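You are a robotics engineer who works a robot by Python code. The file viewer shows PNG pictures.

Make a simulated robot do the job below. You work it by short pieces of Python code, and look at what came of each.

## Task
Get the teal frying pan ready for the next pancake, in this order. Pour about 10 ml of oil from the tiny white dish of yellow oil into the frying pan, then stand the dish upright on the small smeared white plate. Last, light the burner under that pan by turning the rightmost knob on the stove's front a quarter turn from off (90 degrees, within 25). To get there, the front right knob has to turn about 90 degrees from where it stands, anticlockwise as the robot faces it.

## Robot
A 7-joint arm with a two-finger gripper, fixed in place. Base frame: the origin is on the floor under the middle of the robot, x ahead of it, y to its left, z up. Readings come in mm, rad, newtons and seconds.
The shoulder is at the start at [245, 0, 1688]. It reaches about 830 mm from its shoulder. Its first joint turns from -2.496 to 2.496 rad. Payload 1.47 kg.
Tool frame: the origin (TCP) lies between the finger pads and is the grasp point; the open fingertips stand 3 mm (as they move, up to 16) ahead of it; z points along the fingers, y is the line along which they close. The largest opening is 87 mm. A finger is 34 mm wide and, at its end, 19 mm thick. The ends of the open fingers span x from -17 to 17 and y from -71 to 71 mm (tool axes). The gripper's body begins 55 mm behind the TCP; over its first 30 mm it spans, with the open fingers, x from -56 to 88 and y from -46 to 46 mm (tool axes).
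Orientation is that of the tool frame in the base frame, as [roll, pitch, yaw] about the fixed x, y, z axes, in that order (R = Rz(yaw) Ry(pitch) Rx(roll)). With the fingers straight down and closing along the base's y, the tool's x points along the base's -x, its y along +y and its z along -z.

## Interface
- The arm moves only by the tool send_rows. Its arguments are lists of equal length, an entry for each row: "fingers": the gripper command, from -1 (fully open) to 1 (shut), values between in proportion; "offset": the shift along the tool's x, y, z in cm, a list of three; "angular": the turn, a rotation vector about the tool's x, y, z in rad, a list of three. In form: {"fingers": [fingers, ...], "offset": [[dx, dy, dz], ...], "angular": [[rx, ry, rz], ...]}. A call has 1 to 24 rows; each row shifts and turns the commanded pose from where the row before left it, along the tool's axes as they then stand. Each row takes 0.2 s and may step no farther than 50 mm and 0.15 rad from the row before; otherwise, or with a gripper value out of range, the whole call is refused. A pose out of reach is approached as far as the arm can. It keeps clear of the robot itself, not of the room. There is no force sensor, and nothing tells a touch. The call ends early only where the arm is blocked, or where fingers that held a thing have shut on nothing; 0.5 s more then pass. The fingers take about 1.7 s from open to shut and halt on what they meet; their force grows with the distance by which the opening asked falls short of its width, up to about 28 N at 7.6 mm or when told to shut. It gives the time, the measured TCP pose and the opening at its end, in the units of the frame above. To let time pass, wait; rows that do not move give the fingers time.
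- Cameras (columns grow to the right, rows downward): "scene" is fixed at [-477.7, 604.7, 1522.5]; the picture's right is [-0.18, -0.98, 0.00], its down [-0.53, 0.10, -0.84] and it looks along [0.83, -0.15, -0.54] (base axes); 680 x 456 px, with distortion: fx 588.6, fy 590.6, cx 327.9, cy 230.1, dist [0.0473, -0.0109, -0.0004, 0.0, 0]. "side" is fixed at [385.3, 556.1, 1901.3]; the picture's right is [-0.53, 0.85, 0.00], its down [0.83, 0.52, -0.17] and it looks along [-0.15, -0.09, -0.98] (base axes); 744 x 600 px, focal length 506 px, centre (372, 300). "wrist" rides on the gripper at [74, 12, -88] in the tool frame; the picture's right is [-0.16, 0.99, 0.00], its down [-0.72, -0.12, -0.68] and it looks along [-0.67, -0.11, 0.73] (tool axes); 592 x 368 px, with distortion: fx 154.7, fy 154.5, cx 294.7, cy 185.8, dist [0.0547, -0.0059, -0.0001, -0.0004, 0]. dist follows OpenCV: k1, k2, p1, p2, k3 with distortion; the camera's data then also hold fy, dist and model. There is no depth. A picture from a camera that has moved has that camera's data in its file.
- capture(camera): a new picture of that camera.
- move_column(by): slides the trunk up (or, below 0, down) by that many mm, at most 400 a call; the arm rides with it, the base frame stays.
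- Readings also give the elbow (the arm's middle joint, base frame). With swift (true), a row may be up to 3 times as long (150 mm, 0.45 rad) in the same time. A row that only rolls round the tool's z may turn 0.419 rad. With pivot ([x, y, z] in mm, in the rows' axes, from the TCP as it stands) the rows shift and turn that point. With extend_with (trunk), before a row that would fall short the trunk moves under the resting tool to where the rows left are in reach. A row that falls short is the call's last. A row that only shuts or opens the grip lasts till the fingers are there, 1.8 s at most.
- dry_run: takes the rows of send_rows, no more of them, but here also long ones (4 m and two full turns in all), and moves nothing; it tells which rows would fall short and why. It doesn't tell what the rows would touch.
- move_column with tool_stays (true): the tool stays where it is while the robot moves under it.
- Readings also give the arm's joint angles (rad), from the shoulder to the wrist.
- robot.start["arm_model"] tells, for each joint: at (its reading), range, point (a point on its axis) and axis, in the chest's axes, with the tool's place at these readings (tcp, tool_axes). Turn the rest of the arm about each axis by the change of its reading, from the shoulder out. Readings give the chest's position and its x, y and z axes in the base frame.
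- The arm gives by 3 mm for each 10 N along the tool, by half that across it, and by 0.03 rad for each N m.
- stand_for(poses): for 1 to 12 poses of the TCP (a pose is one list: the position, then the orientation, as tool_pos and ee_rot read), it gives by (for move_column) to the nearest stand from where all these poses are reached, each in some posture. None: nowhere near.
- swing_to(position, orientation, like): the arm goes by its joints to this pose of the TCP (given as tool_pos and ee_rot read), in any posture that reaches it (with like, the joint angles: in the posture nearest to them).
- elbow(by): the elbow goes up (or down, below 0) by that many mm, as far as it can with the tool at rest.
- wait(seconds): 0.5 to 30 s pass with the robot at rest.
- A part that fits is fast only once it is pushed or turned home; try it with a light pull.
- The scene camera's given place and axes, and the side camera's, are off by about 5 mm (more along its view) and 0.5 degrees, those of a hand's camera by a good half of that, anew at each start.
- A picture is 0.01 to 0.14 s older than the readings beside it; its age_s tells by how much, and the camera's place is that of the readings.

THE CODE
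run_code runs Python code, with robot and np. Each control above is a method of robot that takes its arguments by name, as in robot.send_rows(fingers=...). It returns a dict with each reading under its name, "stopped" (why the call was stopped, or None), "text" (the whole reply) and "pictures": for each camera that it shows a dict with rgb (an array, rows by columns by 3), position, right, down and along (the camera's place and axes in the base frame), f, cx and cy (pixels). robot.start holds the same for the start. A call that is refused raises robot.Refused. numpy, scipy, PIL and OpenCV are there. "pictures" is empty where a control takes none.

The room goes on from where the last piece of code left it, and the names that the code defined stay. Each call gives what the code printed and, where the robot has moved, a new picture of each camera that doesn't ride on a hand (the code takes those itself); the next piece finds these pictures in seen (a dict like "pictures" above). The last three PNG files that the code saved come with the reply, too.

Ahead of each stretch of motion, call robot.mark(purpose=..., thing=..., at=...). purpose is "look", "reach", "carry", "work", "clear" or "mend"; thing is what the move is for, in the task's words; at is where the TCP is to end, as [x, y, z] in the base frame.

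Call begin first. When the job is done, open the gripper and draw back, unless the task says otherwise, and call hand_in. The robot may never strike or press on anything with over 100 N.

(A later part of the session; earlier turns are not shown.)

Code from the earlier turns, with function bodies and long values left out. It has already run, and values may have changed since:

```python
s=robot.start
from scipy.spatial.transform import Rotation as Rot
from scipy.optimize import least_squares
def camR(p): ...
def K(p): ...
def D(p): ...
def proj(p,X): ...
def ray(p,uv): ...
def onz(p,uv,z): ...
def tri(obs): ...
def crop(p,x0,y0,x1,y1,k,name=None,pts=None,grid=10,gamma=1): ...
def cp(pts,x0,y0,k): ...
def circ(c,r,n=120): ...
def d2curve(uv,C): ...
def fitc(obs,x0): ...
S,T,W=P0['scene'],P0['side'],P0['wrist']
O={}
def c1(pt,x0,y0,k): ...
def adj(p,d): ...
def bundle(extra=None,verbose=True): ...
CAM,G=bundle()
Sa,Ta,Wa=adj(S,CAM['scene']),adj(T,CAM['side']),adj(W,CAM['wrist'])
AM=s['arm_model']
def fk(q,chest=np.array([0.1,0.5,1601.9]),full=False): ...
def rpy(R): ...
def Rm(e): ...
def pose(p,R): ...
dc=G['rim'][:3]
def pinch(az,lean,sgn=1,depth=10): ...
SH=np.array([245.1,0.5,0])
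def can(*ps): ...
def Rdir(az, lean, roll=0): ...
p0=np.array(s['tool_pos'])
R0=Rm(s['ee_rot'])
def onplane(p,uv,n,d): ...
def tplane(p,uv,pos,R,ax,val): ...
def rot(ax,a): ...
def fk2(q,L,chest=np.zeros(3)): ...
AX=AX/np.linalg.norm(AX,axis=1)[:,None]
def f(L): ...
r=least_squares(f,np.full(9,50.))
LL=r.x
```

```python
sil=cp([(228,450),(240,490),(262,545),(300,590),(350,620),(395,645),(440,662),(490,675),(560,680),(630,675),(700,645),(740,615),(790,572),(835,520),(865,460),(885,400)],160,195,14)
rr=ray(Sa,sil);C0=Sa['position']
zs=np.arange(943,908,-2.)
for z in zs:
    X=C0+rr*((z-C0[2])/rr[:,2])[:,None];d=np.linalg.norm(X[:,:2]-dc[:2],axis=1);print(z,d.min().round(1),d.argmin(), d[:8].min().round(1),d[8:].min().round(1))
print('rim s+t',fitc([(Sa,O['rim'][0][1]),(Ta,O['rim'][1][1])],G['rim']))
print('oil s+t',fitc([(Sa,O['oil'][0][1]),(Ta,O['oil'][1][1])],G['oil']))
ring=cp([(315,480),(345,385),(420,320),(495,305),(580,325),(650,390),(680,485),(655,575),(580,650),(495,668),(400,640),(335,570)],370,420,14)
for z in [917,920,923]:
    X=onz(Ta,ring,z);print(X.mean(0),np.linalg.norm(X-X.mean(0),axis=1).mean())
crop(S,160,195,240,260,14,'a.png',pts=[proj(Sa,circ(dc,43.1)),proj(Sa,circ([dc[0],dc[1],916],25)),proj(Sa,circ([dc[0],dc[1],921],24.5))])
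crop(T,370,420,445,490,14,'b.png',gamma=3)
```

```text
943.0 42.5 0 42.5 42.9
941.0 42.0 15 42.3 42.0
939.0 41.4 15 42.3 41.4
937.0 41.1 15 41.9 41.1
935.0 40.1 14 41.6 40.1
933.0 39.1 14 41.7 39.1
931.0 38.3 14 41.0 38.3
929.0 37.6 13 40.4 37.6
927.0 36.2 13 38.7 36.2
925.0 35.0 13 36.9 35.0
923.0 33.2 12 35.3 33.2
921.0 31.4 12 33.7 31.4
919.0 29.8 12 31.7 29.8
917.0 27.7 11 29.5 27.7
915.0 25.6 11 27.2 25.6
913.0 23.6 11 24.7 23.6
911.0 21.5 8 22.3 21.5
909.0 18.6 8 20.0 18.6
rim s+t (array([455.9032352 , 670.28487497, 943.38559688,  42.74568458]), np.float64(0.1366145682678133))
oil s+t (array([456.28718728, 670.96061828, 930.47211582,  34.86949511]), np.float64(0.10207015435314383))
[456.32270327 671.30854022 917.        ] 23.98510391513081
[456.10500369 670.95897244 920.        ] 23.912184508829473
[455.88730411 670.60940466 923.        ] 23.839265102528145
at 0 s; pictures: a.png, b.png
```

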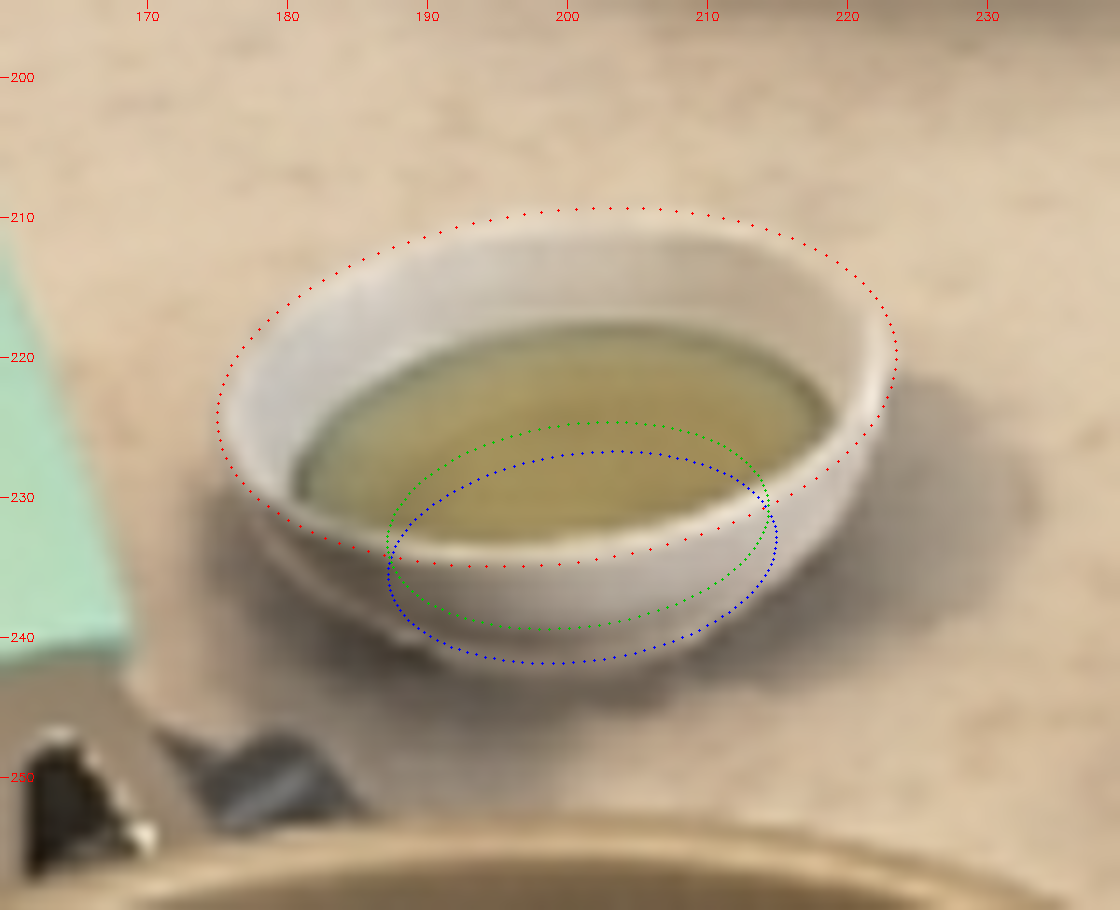

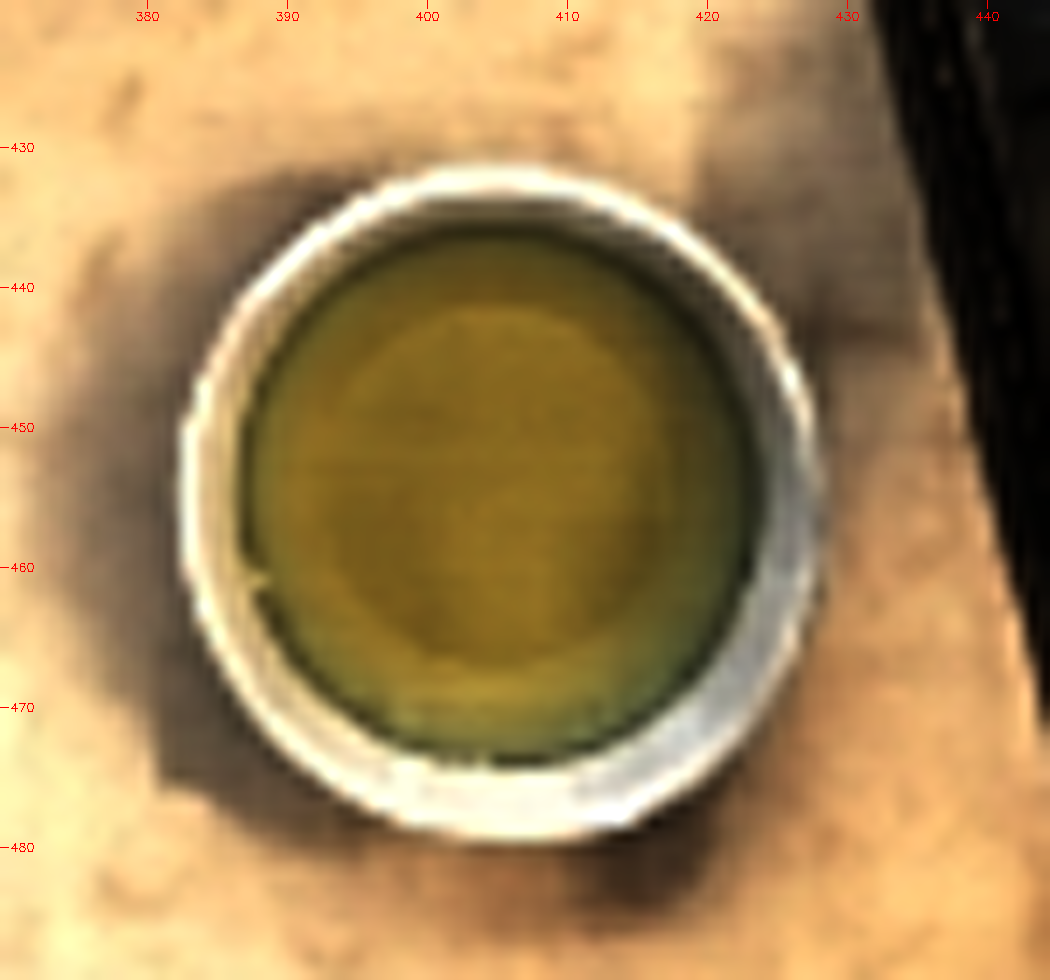

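```python
RNG=np.array(AM['range']);CH0=np.array([0.1,0.5,1601.9])
def ik(p,R,tr,q0,free_tr=False,w=0.3):
    def f(x):
        pp,RR,_,_=fk2(x[:7],LL,CH0+[0,0,x[7] if free_tr else tr])
        return np.r_[pp-p,300*Rot.from_matrix(RR@R.T).as_rotvec(),w*(x[:7]-q0)*[1,3,2,4,1,3,1]]
    lo,hi=RNG[:,0]+1e-3,RNG[:,1]-1e-3;x0=np.clip(q0,lo+1e-4,hi-1e-4)
    if free_tr: lo,hi,x0=np.r_[lo,-978],np.r_[hi,262],np.r_[x0,tr]
    r=least_squares(f,x0,bounds=(lo,hi));return r.x,np.linalg.norm(r.fun[:6])
def grasp(phi,alpha,beta,c=None,depth=11.5,tip=15,rmid=39.7):
    c=dc if c is None else c
    u=np.array([np.cos(phi),np.sin(phi),0]);t=np.array([-u[1],u[0],0]) # t: forward along the right wall
    dw=-np.sin(alpha)*u+np.array([0,0,-np.cos(alpha)]);n=np.cos(alpha)*u+np.array([0,0,-np.sin(alpha)])
    z=np.cos(beta)*dw+np.sin(beta)*t;x=-np.sin(beta)*dw+np.cos(beta)*t;R=np.c_[x,np.cross(z,x),z]
    d=depth/np.cos(alpha);off=d*(np.tan(beta)-1/np.tan(beta))/2
    corner=c+rmid*u+d*dw+off*t
    return corner-R@np.array([-17,0,tip]),R
def margin(p,R,tr=None):
    h=(p-SH)*[1,1,0];h/=np.linalg.norm(h)
    q0=np.array([-np.arctan2(h[1],h[0]),.52,0,0,0,-.15,2.8])
    x,e=ik(p+60*h,R,-520 if tr is None else tr,q0,free_tr=tr is None,w=.01)
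    q0[6]=-2.8
    x2,e2=ik(p+60*h,R,-520 if tr is None else tr,q0,free_tr=tr is None,w=.01)
    return (60-e,x) if e<e2 else (60-e2,x2)
def margin(p,R,tr=None):
    h=(p-SH)*[1,1,0];h/=np.linalg.norm(h)
    def f(x):
        pp,RR,_,_=fk2(np.r_[x[:6],0],LL,CH0+[0,0,x[6] if tr is None else tr])
        e=pp-(p+150*h);return np.r_[.05*(e@h),e-(e@h)*h,300*(RR[:,2]-R[:,2])]
    r=least_squares(f,[-np.arctan2(h[1],h[0]),.52,0,0,0,-.15,-520],bounds=(np.r_[RNG[:6,0],-978],np.r_[RNG[:6,1],262]),x_scale=[1,1,1,1,1,1,500])
    return 150+r.fun[0]/.05,r.x
for beta in [45,50,55,60]:
    for phi in [-50,-40,-30,-20]:
        p,R=grasp(np.radians(phi),np.radians(15),np.radians(beta));m,x=margin(p,R)
        print(beta,phi,p.round(),round(m,1),x.round(2),can((p,R)))
```

```text
45 -50 [484. 638. 953.] -24.3 [-1.290e+00  5.700e-01 -1.000e-02 -2.000e-02 -3.300e-01 -2.900e-01
 -4.733e+02] None
45 -40 [489. 644. 953.] -25.1 [-1.2300e+00  5.7000e-01 -0.0000e+00 -2.0000e-02 -1.1000e-01 -2.8000e-01
 -4.7349e+02] None
45 -30 [493. 650. 953.] -32.6 [-1.180e+00  5.700e-01  0.000e+00 -2.000e-02  1.300e-01 -2.800e-01
 -4.735e+02] None
45 -20 [496. 657. 953.] -46.2 [-1.1300e+00  5.7000e-01  1.0000e-02 -2.0000e-02  3.4000e-01 -3.0000e-01
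 -4.7331e+02] None
50 -50 [484. 639. 953.] -16.2 [-1.3000e+00  5.7000e-01 -1.0000e-02 -2.0000e-02 -4.4000e-01 -2.8000e-01
 -4.8633e+02] None
50 -40 [489. 644. 953.] -15.0 [-1.2500e+00  5.7000e-01 -0.0000e+00 -2.0000e-02 -1.9000e-01 -2.5000e-01
 -4.8652e+02] None
50 -30 [493. 650. 953.] -21.0 [-1.1900e+00  5.7000e-01  0.0000e+00 -2.0000e-02  9.0000e-02 -2.4000e-01
 -4.8657e+02] None
50 -20 [496. 657. 953.] -33.8 [-1.1300e+00  5.7000e-01  1.0000e-02 -2.0000e-02  3.5000e-01 -2.6000e-01
 -4.8645e+02] None
55 -50 [485. 639. 953.] -9.5 [-1.3200e+00  5.7000e-01 -1.0000e-02 -2.0000e-02 -5.6000e-01 -2.6000e-01
 -5.0042e+02] None
55 -40 [490. 644. 953.] -6.4 [-1.2600e+00  5.7000e-01 -1.0000e-02 -2.0000e-02 -3.0000e-01 -2.2000e-01
 -5.0065e+02] None
55 -30 [494. 650. 953.] -10.9 [-1.2000e+00  5.7000e-01  0.0000e+00 -2.0000e-02  4.0000e-02 -2.1000e-01
 -5.0073e+02] None
55 -20 [496. 657. 953.] -22.7 [-1.1400e+00  5.7000e-01  1.0000e-02 -2.0000e-02  3.6000e-01 -2.3000e-01
 -5.0064e+02] None
60 -50 [485. 639. 953.] -4.5 [-1.3400e+00  5.7000e-01 -2.0000e-02 -2.0000e-02 -7.0000e-01 -2.5000e-01
 -5.1552e+02] None
60 -40 [490. 645. 953.] 0.4 [-1.2700e+00  5.7000e-01 -1.0000e-02 -2.0000e-02 -4.2000e-01 -2.0000e-01
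 -5.1576e+02] -500.0
60 -30 [494. 651. 953.] -2.6 [-1.2100e+00  5.7000e-01 -0.0000e+00 -2.0000e-02 -2.0000e-02 -1.8000e-01
 -5.1583e+02] None
60 -20 [497. 658. 953.] -13.3 [-1.1500e+00  5.7000e-01  1.0000e-02 -2.0000e-02  3.8000e-01 -2.0000e-01
 -5.1577e+02] None
at 0 s; pictures: scene, side
```

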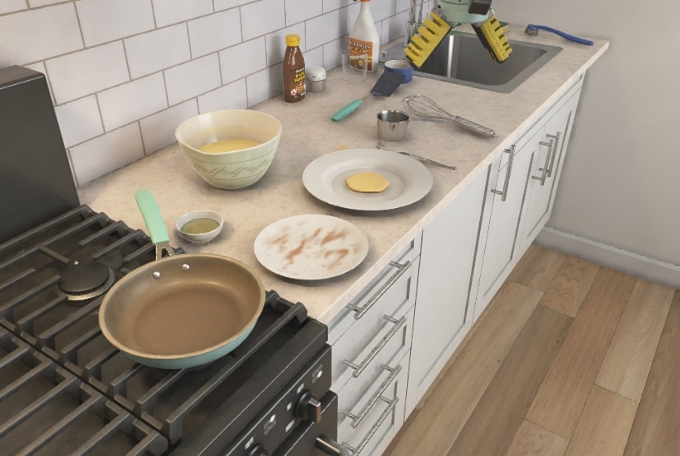

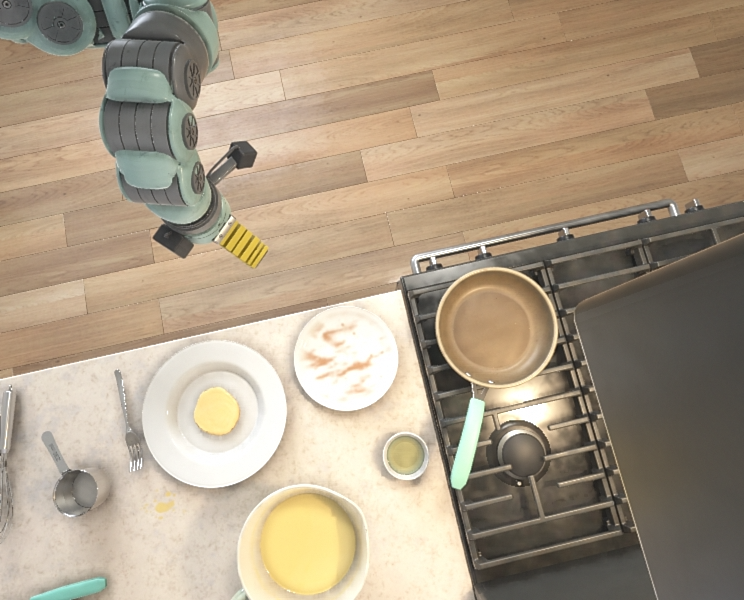

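```python
np.set_printoptions(suppress=True,linewidth=160)
for alpha in [14,18]:
  for beta in [60,63,66,70]:
    for phi in [-44,-39,-34]:
        p,R=grasp(np.radians(phi),np.radians(alpha),np.radians(beta));m,x=margin(p,R)
        RR=fk2(np.r_[x[:6],0],LL)[1];q7=Rot.from_matrix(RR.T@R).as_rotvec()[2]
        print(alpha,beta,phi,p.round(),round(m,1),x.round(2),round(q7,2))
nK=np.array([np.cos(.785),np.sin(.785),0])
for lean in [90,85,80]:
    p=np.array([80,512,836.]);R=Rdir(.785,np.radians(lean),np.pi);m,x=margin(p,R)
    RR=fk2(np.r_[x[:6],0],LL)[1];q7=Rot.from_matrix(RR.T@R).as_rotvec()[2];print('knob',lean,m,x.round(2),q7)
```

```text
14 60 -44 [488. 642. 953.] -1.5 [  -1.3     0.57   -0.01   -0.02   -0.56   -0.22 -515.11] -2.21
14 60 -39 [490. 645. 953.] -0.2 [  -1.27    0.57   -0.01   -0.02   -0.4    -0.2  -515.21] -2.4
14 60 -34 [492. 648. 953.] -0.9 [  -1.24    0.57   -0.     -0.02   -0.21   -0.19 -515.26] -2.62
14 63 -44 [488. 643. 953.] 1.4 [  -1.31    0.57   -0.01   -0.03   -0.65   -0.21 -524.65] -2.13
14 63 -39 [491. 646. 953.] 3.2 [  -1.28    0.57   -0.01   -0.03   -0.49   -0.19 -524.75] -2.32
14 63 -34 [493. 649. 953.] 2.9 [  -1.24    0.57   -0.     -0.03   -0.28   -0.17 -524.79] -2.55
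14 66 -44 [489. 644. 953.] 3.5 [  -1.32    0.57   -0.01   -0.03   -0.74   -0.2  -534.48] -2.05
14 66 -39 [491. 647. 953.] 5.7 [  -1.28    0.57   -0.01   -0.03   -0.58   -0.17 -534.57] -2.23
14 66 -34 [493. 650. 953.] 5.9 [  -1.25    0.57   -0.01   -0.03   -0.37   -0.15 -534.62] -2.47
14 70 -44 [490. 645. 952.] 4.8 [  -1.32    0.57   -0.01   -0.03   -0.88   -0.19 -548.  ] -1.92
14 70 -39 [492. 648. 952.] 7.6 [  -1.29    0.57   -0.01   -0.03   -0.72   -0.16 -548.08] -2.1
14 70 -34 [494. 651. 952.] 8.3 [  -1.26    0.57   -0.01   -0.03   -0.5    -0.14 -548.14] -2.34
18 60 -44 [488. 642. 953.] 2.0 [  -1.29    0.57   -0.01   -0.02   -0.51   -0.21 -517.59] -2.2
18 60 -39 [491. 645. 953.] 2.5 [  -1.26    0.57   -0.01   -0.03   -0.33   -0.19 -517.66] -2.4
18 60 -34 [493. 648. 953.] 0.9 [  -1.22    0.57   -0.     -0.03   -0.13   -0.18 -517.7 ] -2.64
18 63 -44 [489. 643. 952.] 4.6 [  -1.3     0.57   -0.01   -0.03   -0.6    -0.2  -526.93] -2.11
18 63 -39 [491. 646. 952.] 5.6 [  -1.26    0.57   -0.01   -0.03   -0.42   -0.18 -527.  ] -2.32
18 63 -34 [493. 649. 952.] 4.5 [  -1.23    0.57   -0.     -0.03   -0.2    -0.16 -527.05] -2.57
18 66 -44 [489. 643. 952.] 6.4 [  -1.3     0.57   -0.01   -0.03   -0.7    -0.19 -536.56] -2.02
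18 66 -39 [492. 646. 952.] 7.9 [  -1.27    0.57   -0.01   -0.03   -0.52   -0.16 -536.63] -2.22
18 66 -34 [494. 650. 952.] 7.3 [  -1.24    0.57   -0.     -0.03   -0.29   -0.15 -536.66] -2.49
18 70 -44 [491. 645. 952.] 7.2 [  -1.31    0.57   -0.01   -0.03   -0.85   -0.18 -549.79] -1.88
18 70 -39 [493. 648. 952.] 9.4 [  -1.28    0.57   -0.01   -0.03   -0.68   -0.15 -549.86] -2.08
18 70 -34 [495. 651. 952.] 9.5 [  -1.25    0.57   -0.01   -0.03   -0.44   -0.13 -549.9 ] -2.34
knob 90 32.17440714297567 [  -2.26    0.57   -0.05   -0.04   -1.56   -0.52 -733.07] -1.5502450616173098
knob 85 32.044703756314945 [  -2.26    0.57   -0.05   -0.04   -1.47   -0.52 -714.35] -1.5645614905809744
knob 80 31.770085953058143 [  -2.25    0.57   -0.05   -0.03   -1.38   -0.52 -695.77] -1.579443323542539
at 0 s; pictures: none, as the robot has not moved
```

```python
def ease(n):
    t=np.arange(1,n+1)/n;return t*t*(3-2*t)
def lin(pa,Ra,pb,Rb,n):
    rv=Rot.from_matrix(Ra.T@Rb).as_rotvec()
    return [(pa+(pb-pa)*u,Ra@Rot.from_rotvec(rv*u).as_matrix()) for u in ease(n)]
def torows(pa,Ra,ps,fing):
    off=[];ang=[]
    for p,R in ps:
        off.append([float(v) for v in Ra.T@(p-pa)/10]);ang.append([float(v) for v in Rot.from_matrix(Ra.T@R).as_rotvec()]);pa,Ra=p,R
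    f=[float(v) for v in (fing if np.ndim(fing) else [fing]*len(ps))]
    return dict(fingers=f,offset=off,angular=ang)
ST={'p':p0,'R':R0,'q':np.array(s['joint angles']),'tr':0.}
def upd(r):
    ST.update(p=np.array(r['tool_pos']),R=Rm(r['ee_rot']),q=np.array(r['joint angles']),tr=r['chest position'][2]-CH0[2],w=r['width'])
    print(r['stopped'],'t',r['time_s'],r['tool_pos'],r['ee_rot'],'w',r['width'],r['joint angles'],'elbow',r['elbow'],'tr',round(ST['tr'],1))
def go(ps,fing,frm=None,**kw):
    pa,Ra=frm if frm else (ST['p'],ST['R'])
    r=robot.send_rows(**torows(pa,Ra,ps,fing),**kw);upd(r)
    print('err',(ST['p']-ps[-1][0]).round(1),np.degrees(Rot.from_matrix(ST['R']@ps[-1][1].T).as_rotvec()).round(2));return r
def sim(ps,tr=None,q=None,every=1):
    q=ST['q'] if q is None else q;tr=ST['tr'] if tr is None else tr
    for i,(p,R) in enumerate(ps):
        t=tr[i] if np.ndim(tr) else tr
        q,e=ik(p,R,t,q);H=np.concatenate(fk2(q,LL,CH0+[0,0,t])[2])
        cl=np.hypot(np.maximum(465-H@nK,0),np.maximum(H[:,2]-940,0)).min()
        if i%every==0 or i==len(ps)-1: print(i,p.round(),q.round(2),round(e,1),'clear',round(cl))
    return q
pG,RG=grasp(np.radians(-38),np.radians(16),np.radians(64))
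hG=(pG-SH)*[1,1,0];hG/=np.linalg.norm(hG)
pH=pG-45*hG;pH[2]=1285
ps=lin(p0,R0,pH,RG,24);q=sim(ps,every=2)
rows=torows(p0,R0,ps,np.linspace(-1,.55,24));print(np.linalg.norm(rows['angular'],axis=1).max(),np.linalg.norm(rows['offset'],axis=1).max())
print(robot.dry_run(**rows)['text'])
sim([(pH,RG)]*10,tr=np.linspace(0,-280,10),q=q)
```

```text
0 [ 326.  272. 1254.] [-1.23  0.12 -0.63  0.57 -1.55 -0.68  0.49] 0.6 clear 498
2 [ 331.  285. 1255.] [-1.16  0.12 -0.63  0.56 -1.48 -0.68  0.57] 3.4 clear 496
4 [ 342.  308. 1257.] [-1.05  0.12 -0.63  0.54 -1.33 -0.68  0.73] 5.1 clear 494
6 [ 356.  339. 1260.] [-0.9   0.12 -0.63  0.52 -1.14 -0.68  0.95] 0.0 clear 495
8 [ 372.  376. 1264.] [-0.75  0.11 -0.63  0.48 -0.91 -0.64  1.23] 0.0 clear 488
10 [ 391.  417. 1267.] [-0.61  0.1  -0.62  0.43 -0.71 -0.58  1.54] 0.0 clear 478
12 [ 409.  458. 1271.] [-0.51  0.1  -0.59  0.38 -0.53 -0.49  1.86] 0.0 clear 464
14 [ 428.  499. 1275.] [-0.48  0.13 -0.54  0.32 -0.4  -0.38  2.22] 0.0 clear 450
16 [ 444.  536. 1279.] [-0.54  0.18 -0.46  0.25 -0.37 -0.27  2.68] 0.0 clear 438
18 [ 458.  567. 1281.] [-0.64  0.21 -0.38  0.22 -0.33 -0.2   3.  ] 20.7 clear 428
20 [ 469.  590. 1284.] [-0.59  0.21 -0.37  0.2  -0.2  -0.15  3.  ] 58.3 clear 414
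22 [ 475.  603. 1285.] [-1.62  0.46  0.22 -0.1   0.69  0.05  2.89] 0.0 clear 422
23 [ 475.  605. 1285.] [-1.56  0.47  0.19 -0.1   0.74  0.06  2.84] 0.0 clear 422
0.157624249725442 2.294188742079222
would fall short: row 19, 20, 21, 22, 23, 24 (row 19: joint 7 at its end (1 is at the shoulder); short by 14.0 mm and 0.105 rad; another posture of the arm reaches the last pose; with extend_with the robot looks for a place from which the rows are in reach)
0 [ 475.  605. 1285.] [-1.56  0.47  0.18 -0.1   0.74  0.06  2.84] 0.0 clear 422
1 [ 475.  605. 1285.] [-1.77  0.49  0.33 -0.1   0.7   0.02  2.84] 0.0 clear 422
2 [ 475.  605. 1285.] [-1.87  0.52  0.4  -0.11  0.66  0.01  2.8 ] 0.0 clear 422
3 [ 475.  605. 1285.] [-1.89  0.58  0.44 -0.15  0.61  0.02  2.7 ] 0.0 clear 422
4 [ 475.  605. 1285.] [-1.86  0.64  0.45 -0.19  0.68  0.04  2.49] 0.0 clear 422
5 [ 475.  605. 1285.] [-2.    0.64  0.53 -0.13  2.53  0.04  0.6 ] 0.0 clear 422
6 [ 475.  605. 1285.] [-2.06  0.64  0.55 -0.08  2.82  0.09  0.31] 0.0 clear 422
7 [ 475.  605. 1285.] [-2.08  0.64  0.55 -0.05  2.86  0.14  0.26] 0.8 clear 422
8 [ 475.  605. 1285.] [-2.06  0.64  0.52 -0.01  2.86  0.19  0.27] 2.6 clear 422
9 [ 475.  605. 1285.] [-2.02  0.64  0.48  0.02  2.86  0.23  0.28] 3.4 clear 403
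at 0 s; pictures: scene, side
```

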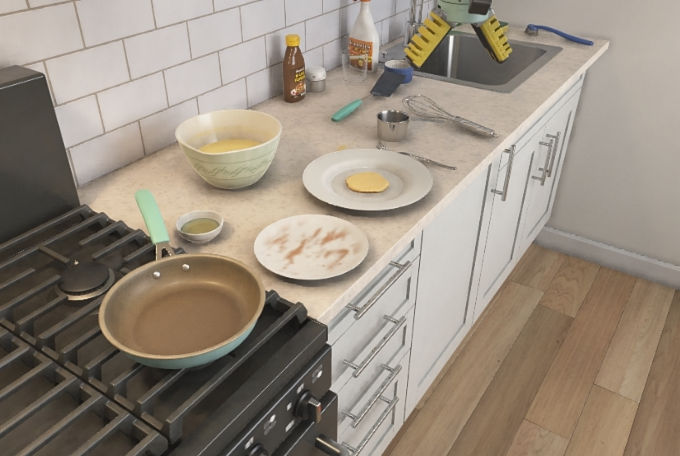

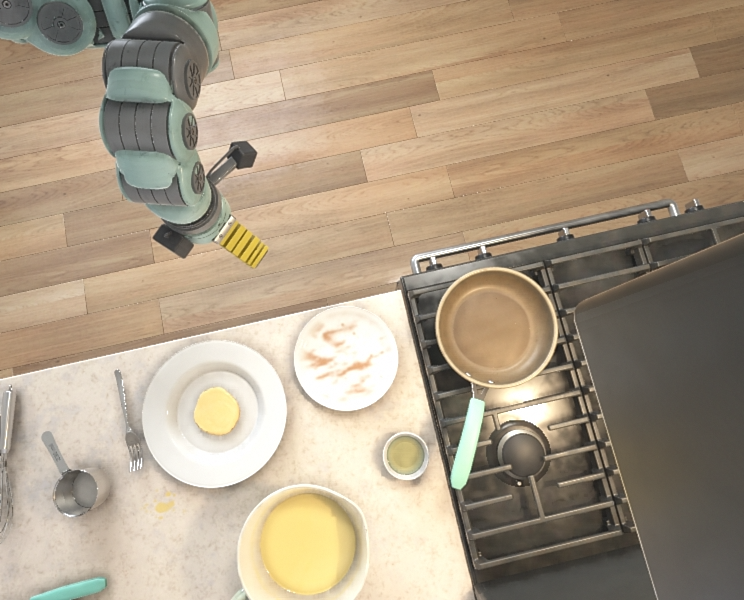

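```python
pH=pG-65*hG;pH[2]=1270
qH,e=ik(pH,RG,0,np.array([-1.27,.25,0,.2,-.45,-.17,-2.35]));print(pH,qH.round(3),e)
for u in np.linspace(0,1,6): print(fk2(ST['q']+(qH-ST['q'])*u,LL,CH0)[0].round())
q=sim([(pH,RG)]*6,tr=np.linspace(0,-290,6),q=qH)
pH1=pH-[0,0,238]
q=sim(lin(pH1,RG,pG,RG,8),tr=-528,q=q)
```

```text
[ 468.24416861  585.84189958 1270.        ] [-1.31   0.295  0.014  0.153 -0.534 -0.144 -2.218] 0.0007583627687373984
[ 325.  271. 1251.]
[ 376.  378. 1291.]
[ 385.  473. 1321.]
[ 385.  543. 1317.]
[ 409.  580. 1292.]
[ 468.  586. 1270.]
0 [ 468.  586. 1270.] [-1.31  0.3   0.01  0.15 -0.53 -0.14 -2.22] 0.0 clear 407
1 [ 468.  586. 1270.] [-1.26  0.29 -0.02  0.24 -0.37 -0.24 -2.46] 0.0 clear 397
2 [ 468.  586. 1270.] [-1.25  0.3  -0.04  0.29 -0.32 -0.31 -2.57] 0.0 clear 362
3 [ 468.  586. 1270.] [-1.24  0.33 -0.05  0.31 -0.3  -0.38 -2.63] 0.0 clear 328
4 [ 468.  586. 1270.] [-1.24  0.38 -0.05  0.32 -0.29 -0.43 -2.66] 0.0 clear 301
5 [ 468.  586. 1270.] [-1.23  0.43 -0.05  0.3  -0.28 -0.46 -2.68] 0.0 clear 276
0 [ 469.  588. 1029.] [-1.23  0.43 -0.05  0.3  -0.28 -0.46 -2.67] 0.0 clear 60
1 [ 472.  595. 1020.] [-1.23  0.44 -0.05  0.28 -0.28 -0.44 -2.66] 0.0 clear 58
2 [ 476.  605. 1007.] [-1.23  0.44 -0.04  0.25 -0.28 -0.41 -2.64] 0.0 clear 57
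3 [480. 616. 992.] [-1.24  0.45 -0.04  0.22 -0.28 -0.37 -2.61] 0.0 clear 56
4 [484. 627. 978.] [-1.24  0.46 -0.03  0.18 -0.29 -0.33 -2.57] 0.0 clear 58
5 [488. 637. 965.] [-1.25  0.48 -0.02  0.13 -0.3  -0.29 -2.53] 0.0 clear 63
6 [490. 644. 956.] [-1.26  0.5  -0.01  0.09 -0.33 -0.25 -2.49] 0.0 clear 70
7 [491. 647. 953.] [-1.26  0.51 -0.01  0.07 -0.34 -0.24 -2.46] 0.0 clear 75
at 0 s; pictures: none, as the robot has not moved
```

```python
pH=pG-45*hG;pH[2]=1295
qH,e=ik(pH,RG,0,qH);print(pH,qH.round(3),e)
robot.mark(purpose='reach',thing='tiny white dish of oil',at=[float(v) for v in pG])
r=robot.swing_to(position=[float(v) for v in pH],orientation=[float(v) for v in rpy(RG)],like=[float(v) for v in qH]);upd(r)
print(fk2(ST['q'],LL,CH0+[0,0,ST['tr']])[0])
def wcap(name='w.png',k=2):
    p=robot.capture(camera='wrist')['pictures']['wrist'];p['nm']='wrist';p['tp']=ST['p'].copy();p['tR']=ST['R'].copy()
    if name: crop(p,0,0,592,368,k,name,grid=50)
    return p
W1=wcap()
```

```text
[ 475.36844604  604.5299886  1295.        ] [-1.306  0.342  0.014  0.114 -0.546 -0.139 -2.209] 0.0004939556135850413
None t 3.8 [475.3, 602.8, 1295.4] [-2.566, -1.042, 0.393] w 86.7 [-1.237, 0.344, -0.031, 0.108, -0.634, -0.138, -2.162] elbow [330.1, 286.5, 1407.2] tr -0.2
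[ 475.59193203  603.97489927 1291.24046179]
at 4 s; pictures: scene, side, w.png
```

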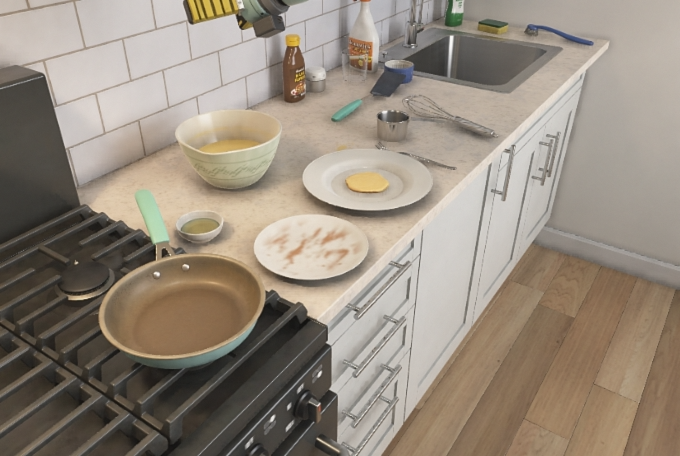

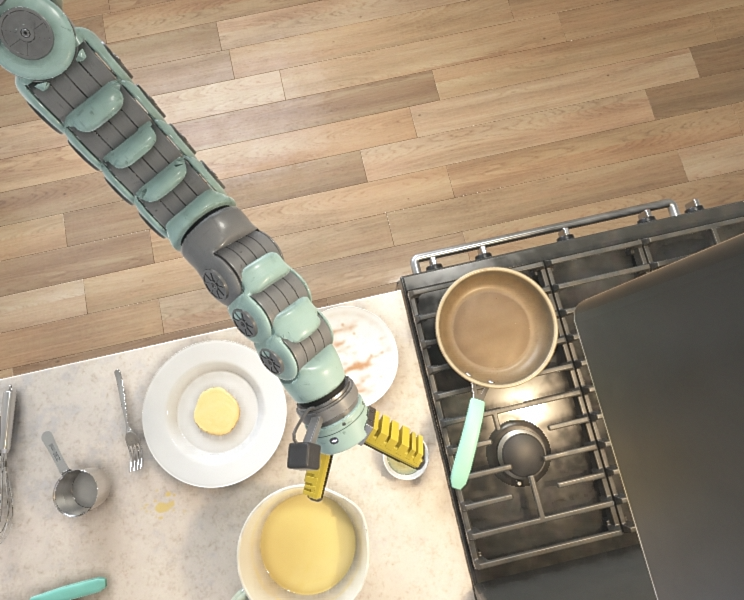

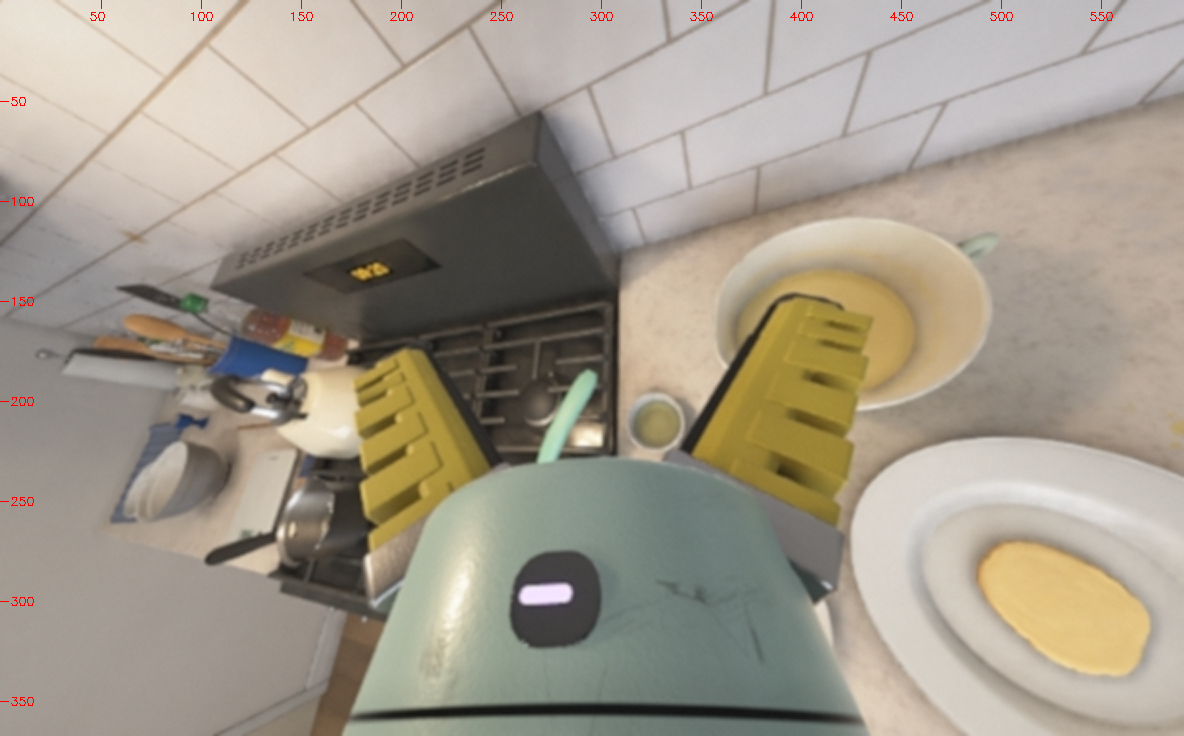

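```python
S1,T1=seen['scene'],seen['side']
r=robot.move_column(by=-305,tool_stays=True);upd(r)
H=np.concatenate(fk2(ST['q'],LL,CH0+[0,0,-528])[2]);print(np.c_[H,H@nK].round())
```

```text
None t 9.5 [475.2, 603.1, 1295.5] [-2.563, -1.04, 0.395] w 86.7 [-1.073, 0.522, -0.157, 0.202, -0.328, -0.428, -2.587] elbow [343.4, 314.8, 1287.6] tr -304.4
[[ 245.    0. 1074.  174.]
 [ 256.   21. 1033.  196.]
 [ 276.   57. 1010.  235.]
 [ 298.   98. 1009.  280.]
 [ 314.  142. 1009.  323.]
 [ 322.  188. 1009.  361.]
 [ 331.  234. 1018.  399.]
 [ 339.  276. 1036.  435.]
 [ 346.  314. 1063.  467.]
 [ 358.  379. 1132.  521.]
 [ 372.  420. 1149.  560.]
 [ 392.  463. 1148.  604.]]
at 9 s; pictures: scene, side
```

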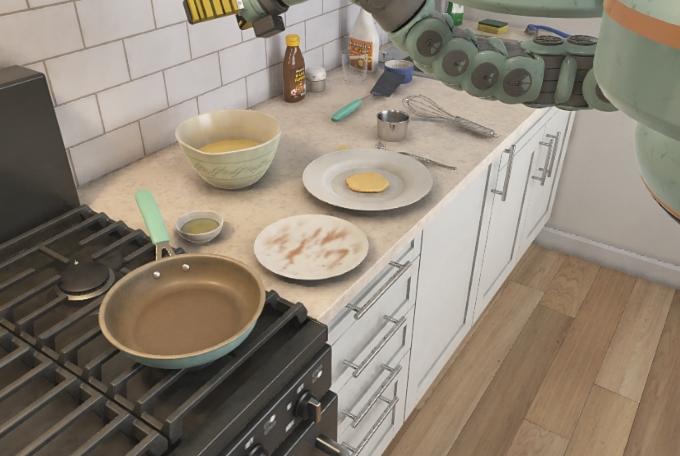

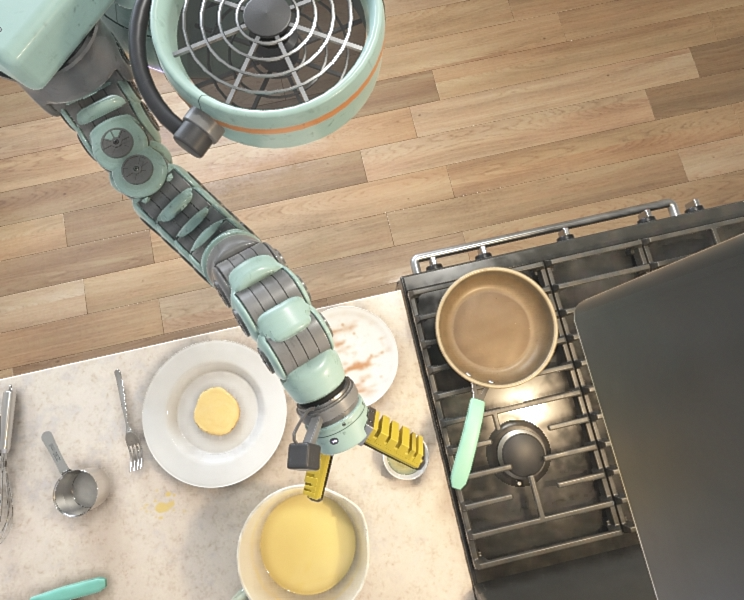

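```python
r=robot.move_column(by=-224);upd(r)
W2=wcap()
```

```text
None t 12.6 [475.8, 605.0, 1072.1] [-2.563, -1.04, 0.395] w 86.7 [-1.052, 0.52, -0.171, 0.202, -0.337, -0.426, -2.58] elbow [345.3, 313.4, 1061.3] tr -526.4
at 13 s; pictures: scene, side, w.png
```

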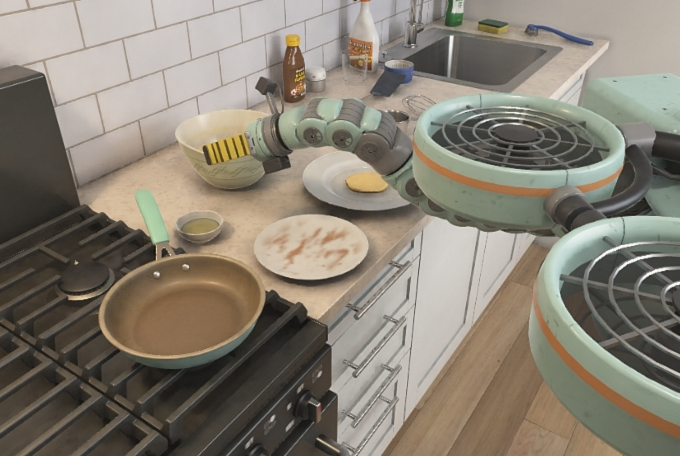

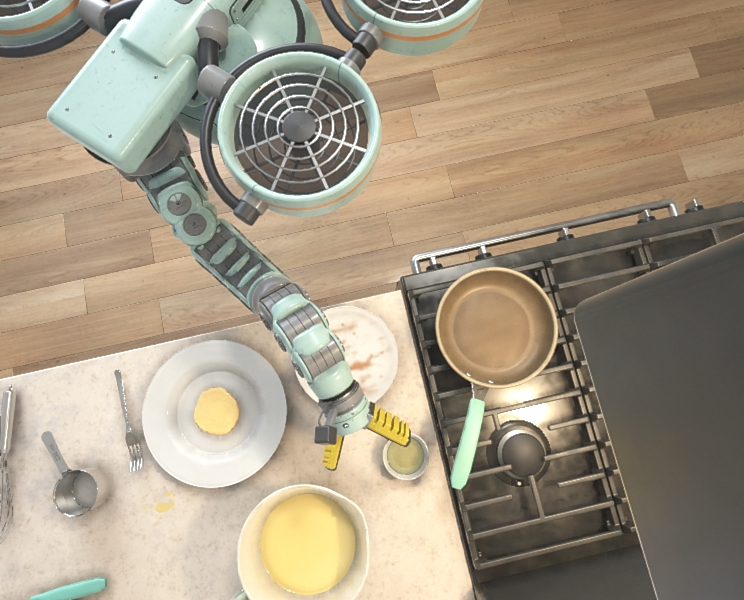

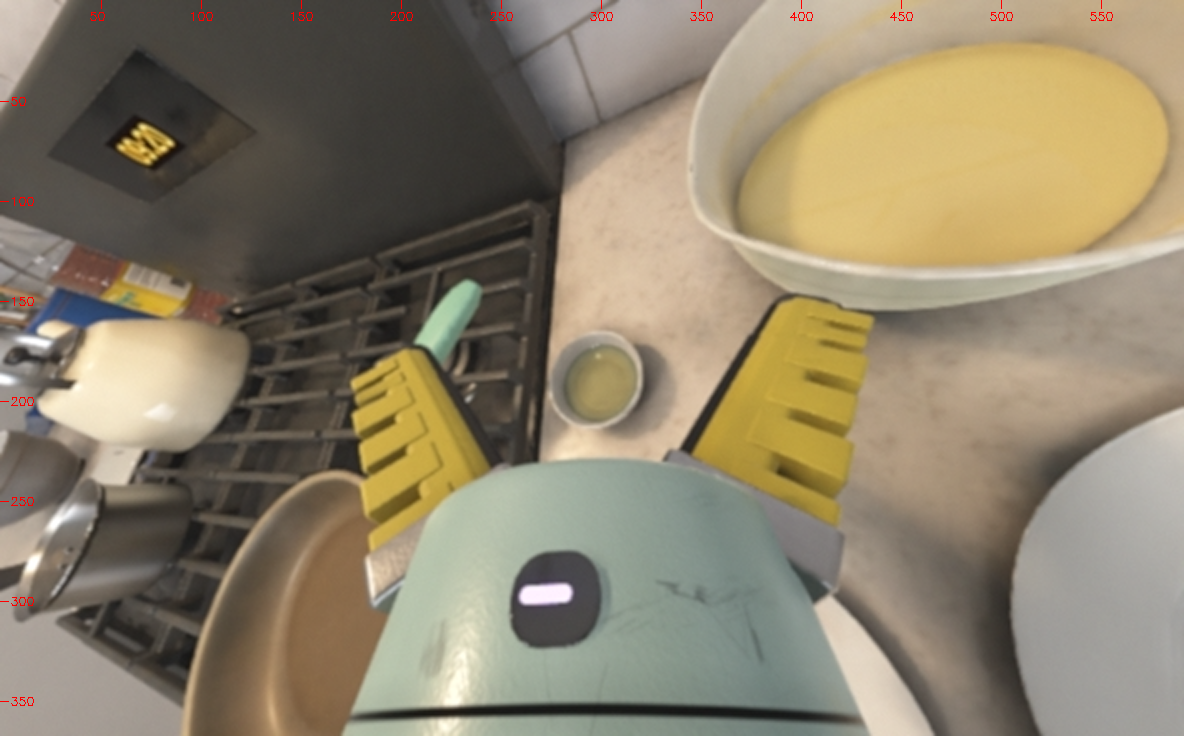

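```python
S2,T2=seen['scene'],seen['side']
def A(p,nm=None): return adj(p,CAM[nm or p['nm']])
def tp(X): return np.atleast_2d(X)@ST['R'].T+ST['p']
crop(W2,265,158,332,222,16,'a.png',pts=[proj(A(W2),circ(dc,43,40)),proj(A(W2),circ(G['oil'],G['oil'][3],40))])
box=np.array([[x,y,z] for x in [-56,-33] for y in [-21,21] for z in [-65,-90]])
fin=np.array([[x,y,z] for x in [-16,16] for y,z in [(-75,-16),(-38.5,-67),(-62,0)]])
crop(S2,190,70,320,190,10,'b.png',pts=[proj(Sa,tp(box)),proj(Sa,tp(fin))])
crop(W1,305,190,352,232,20,'c.png',pts=[proj(A(W1),circ(dc,43,40)),proj(A(W1),circ(G['oil'],G['oil'][3],40))])
```

```text
at 13 s; pictures: a.png, b.png, c.png
```

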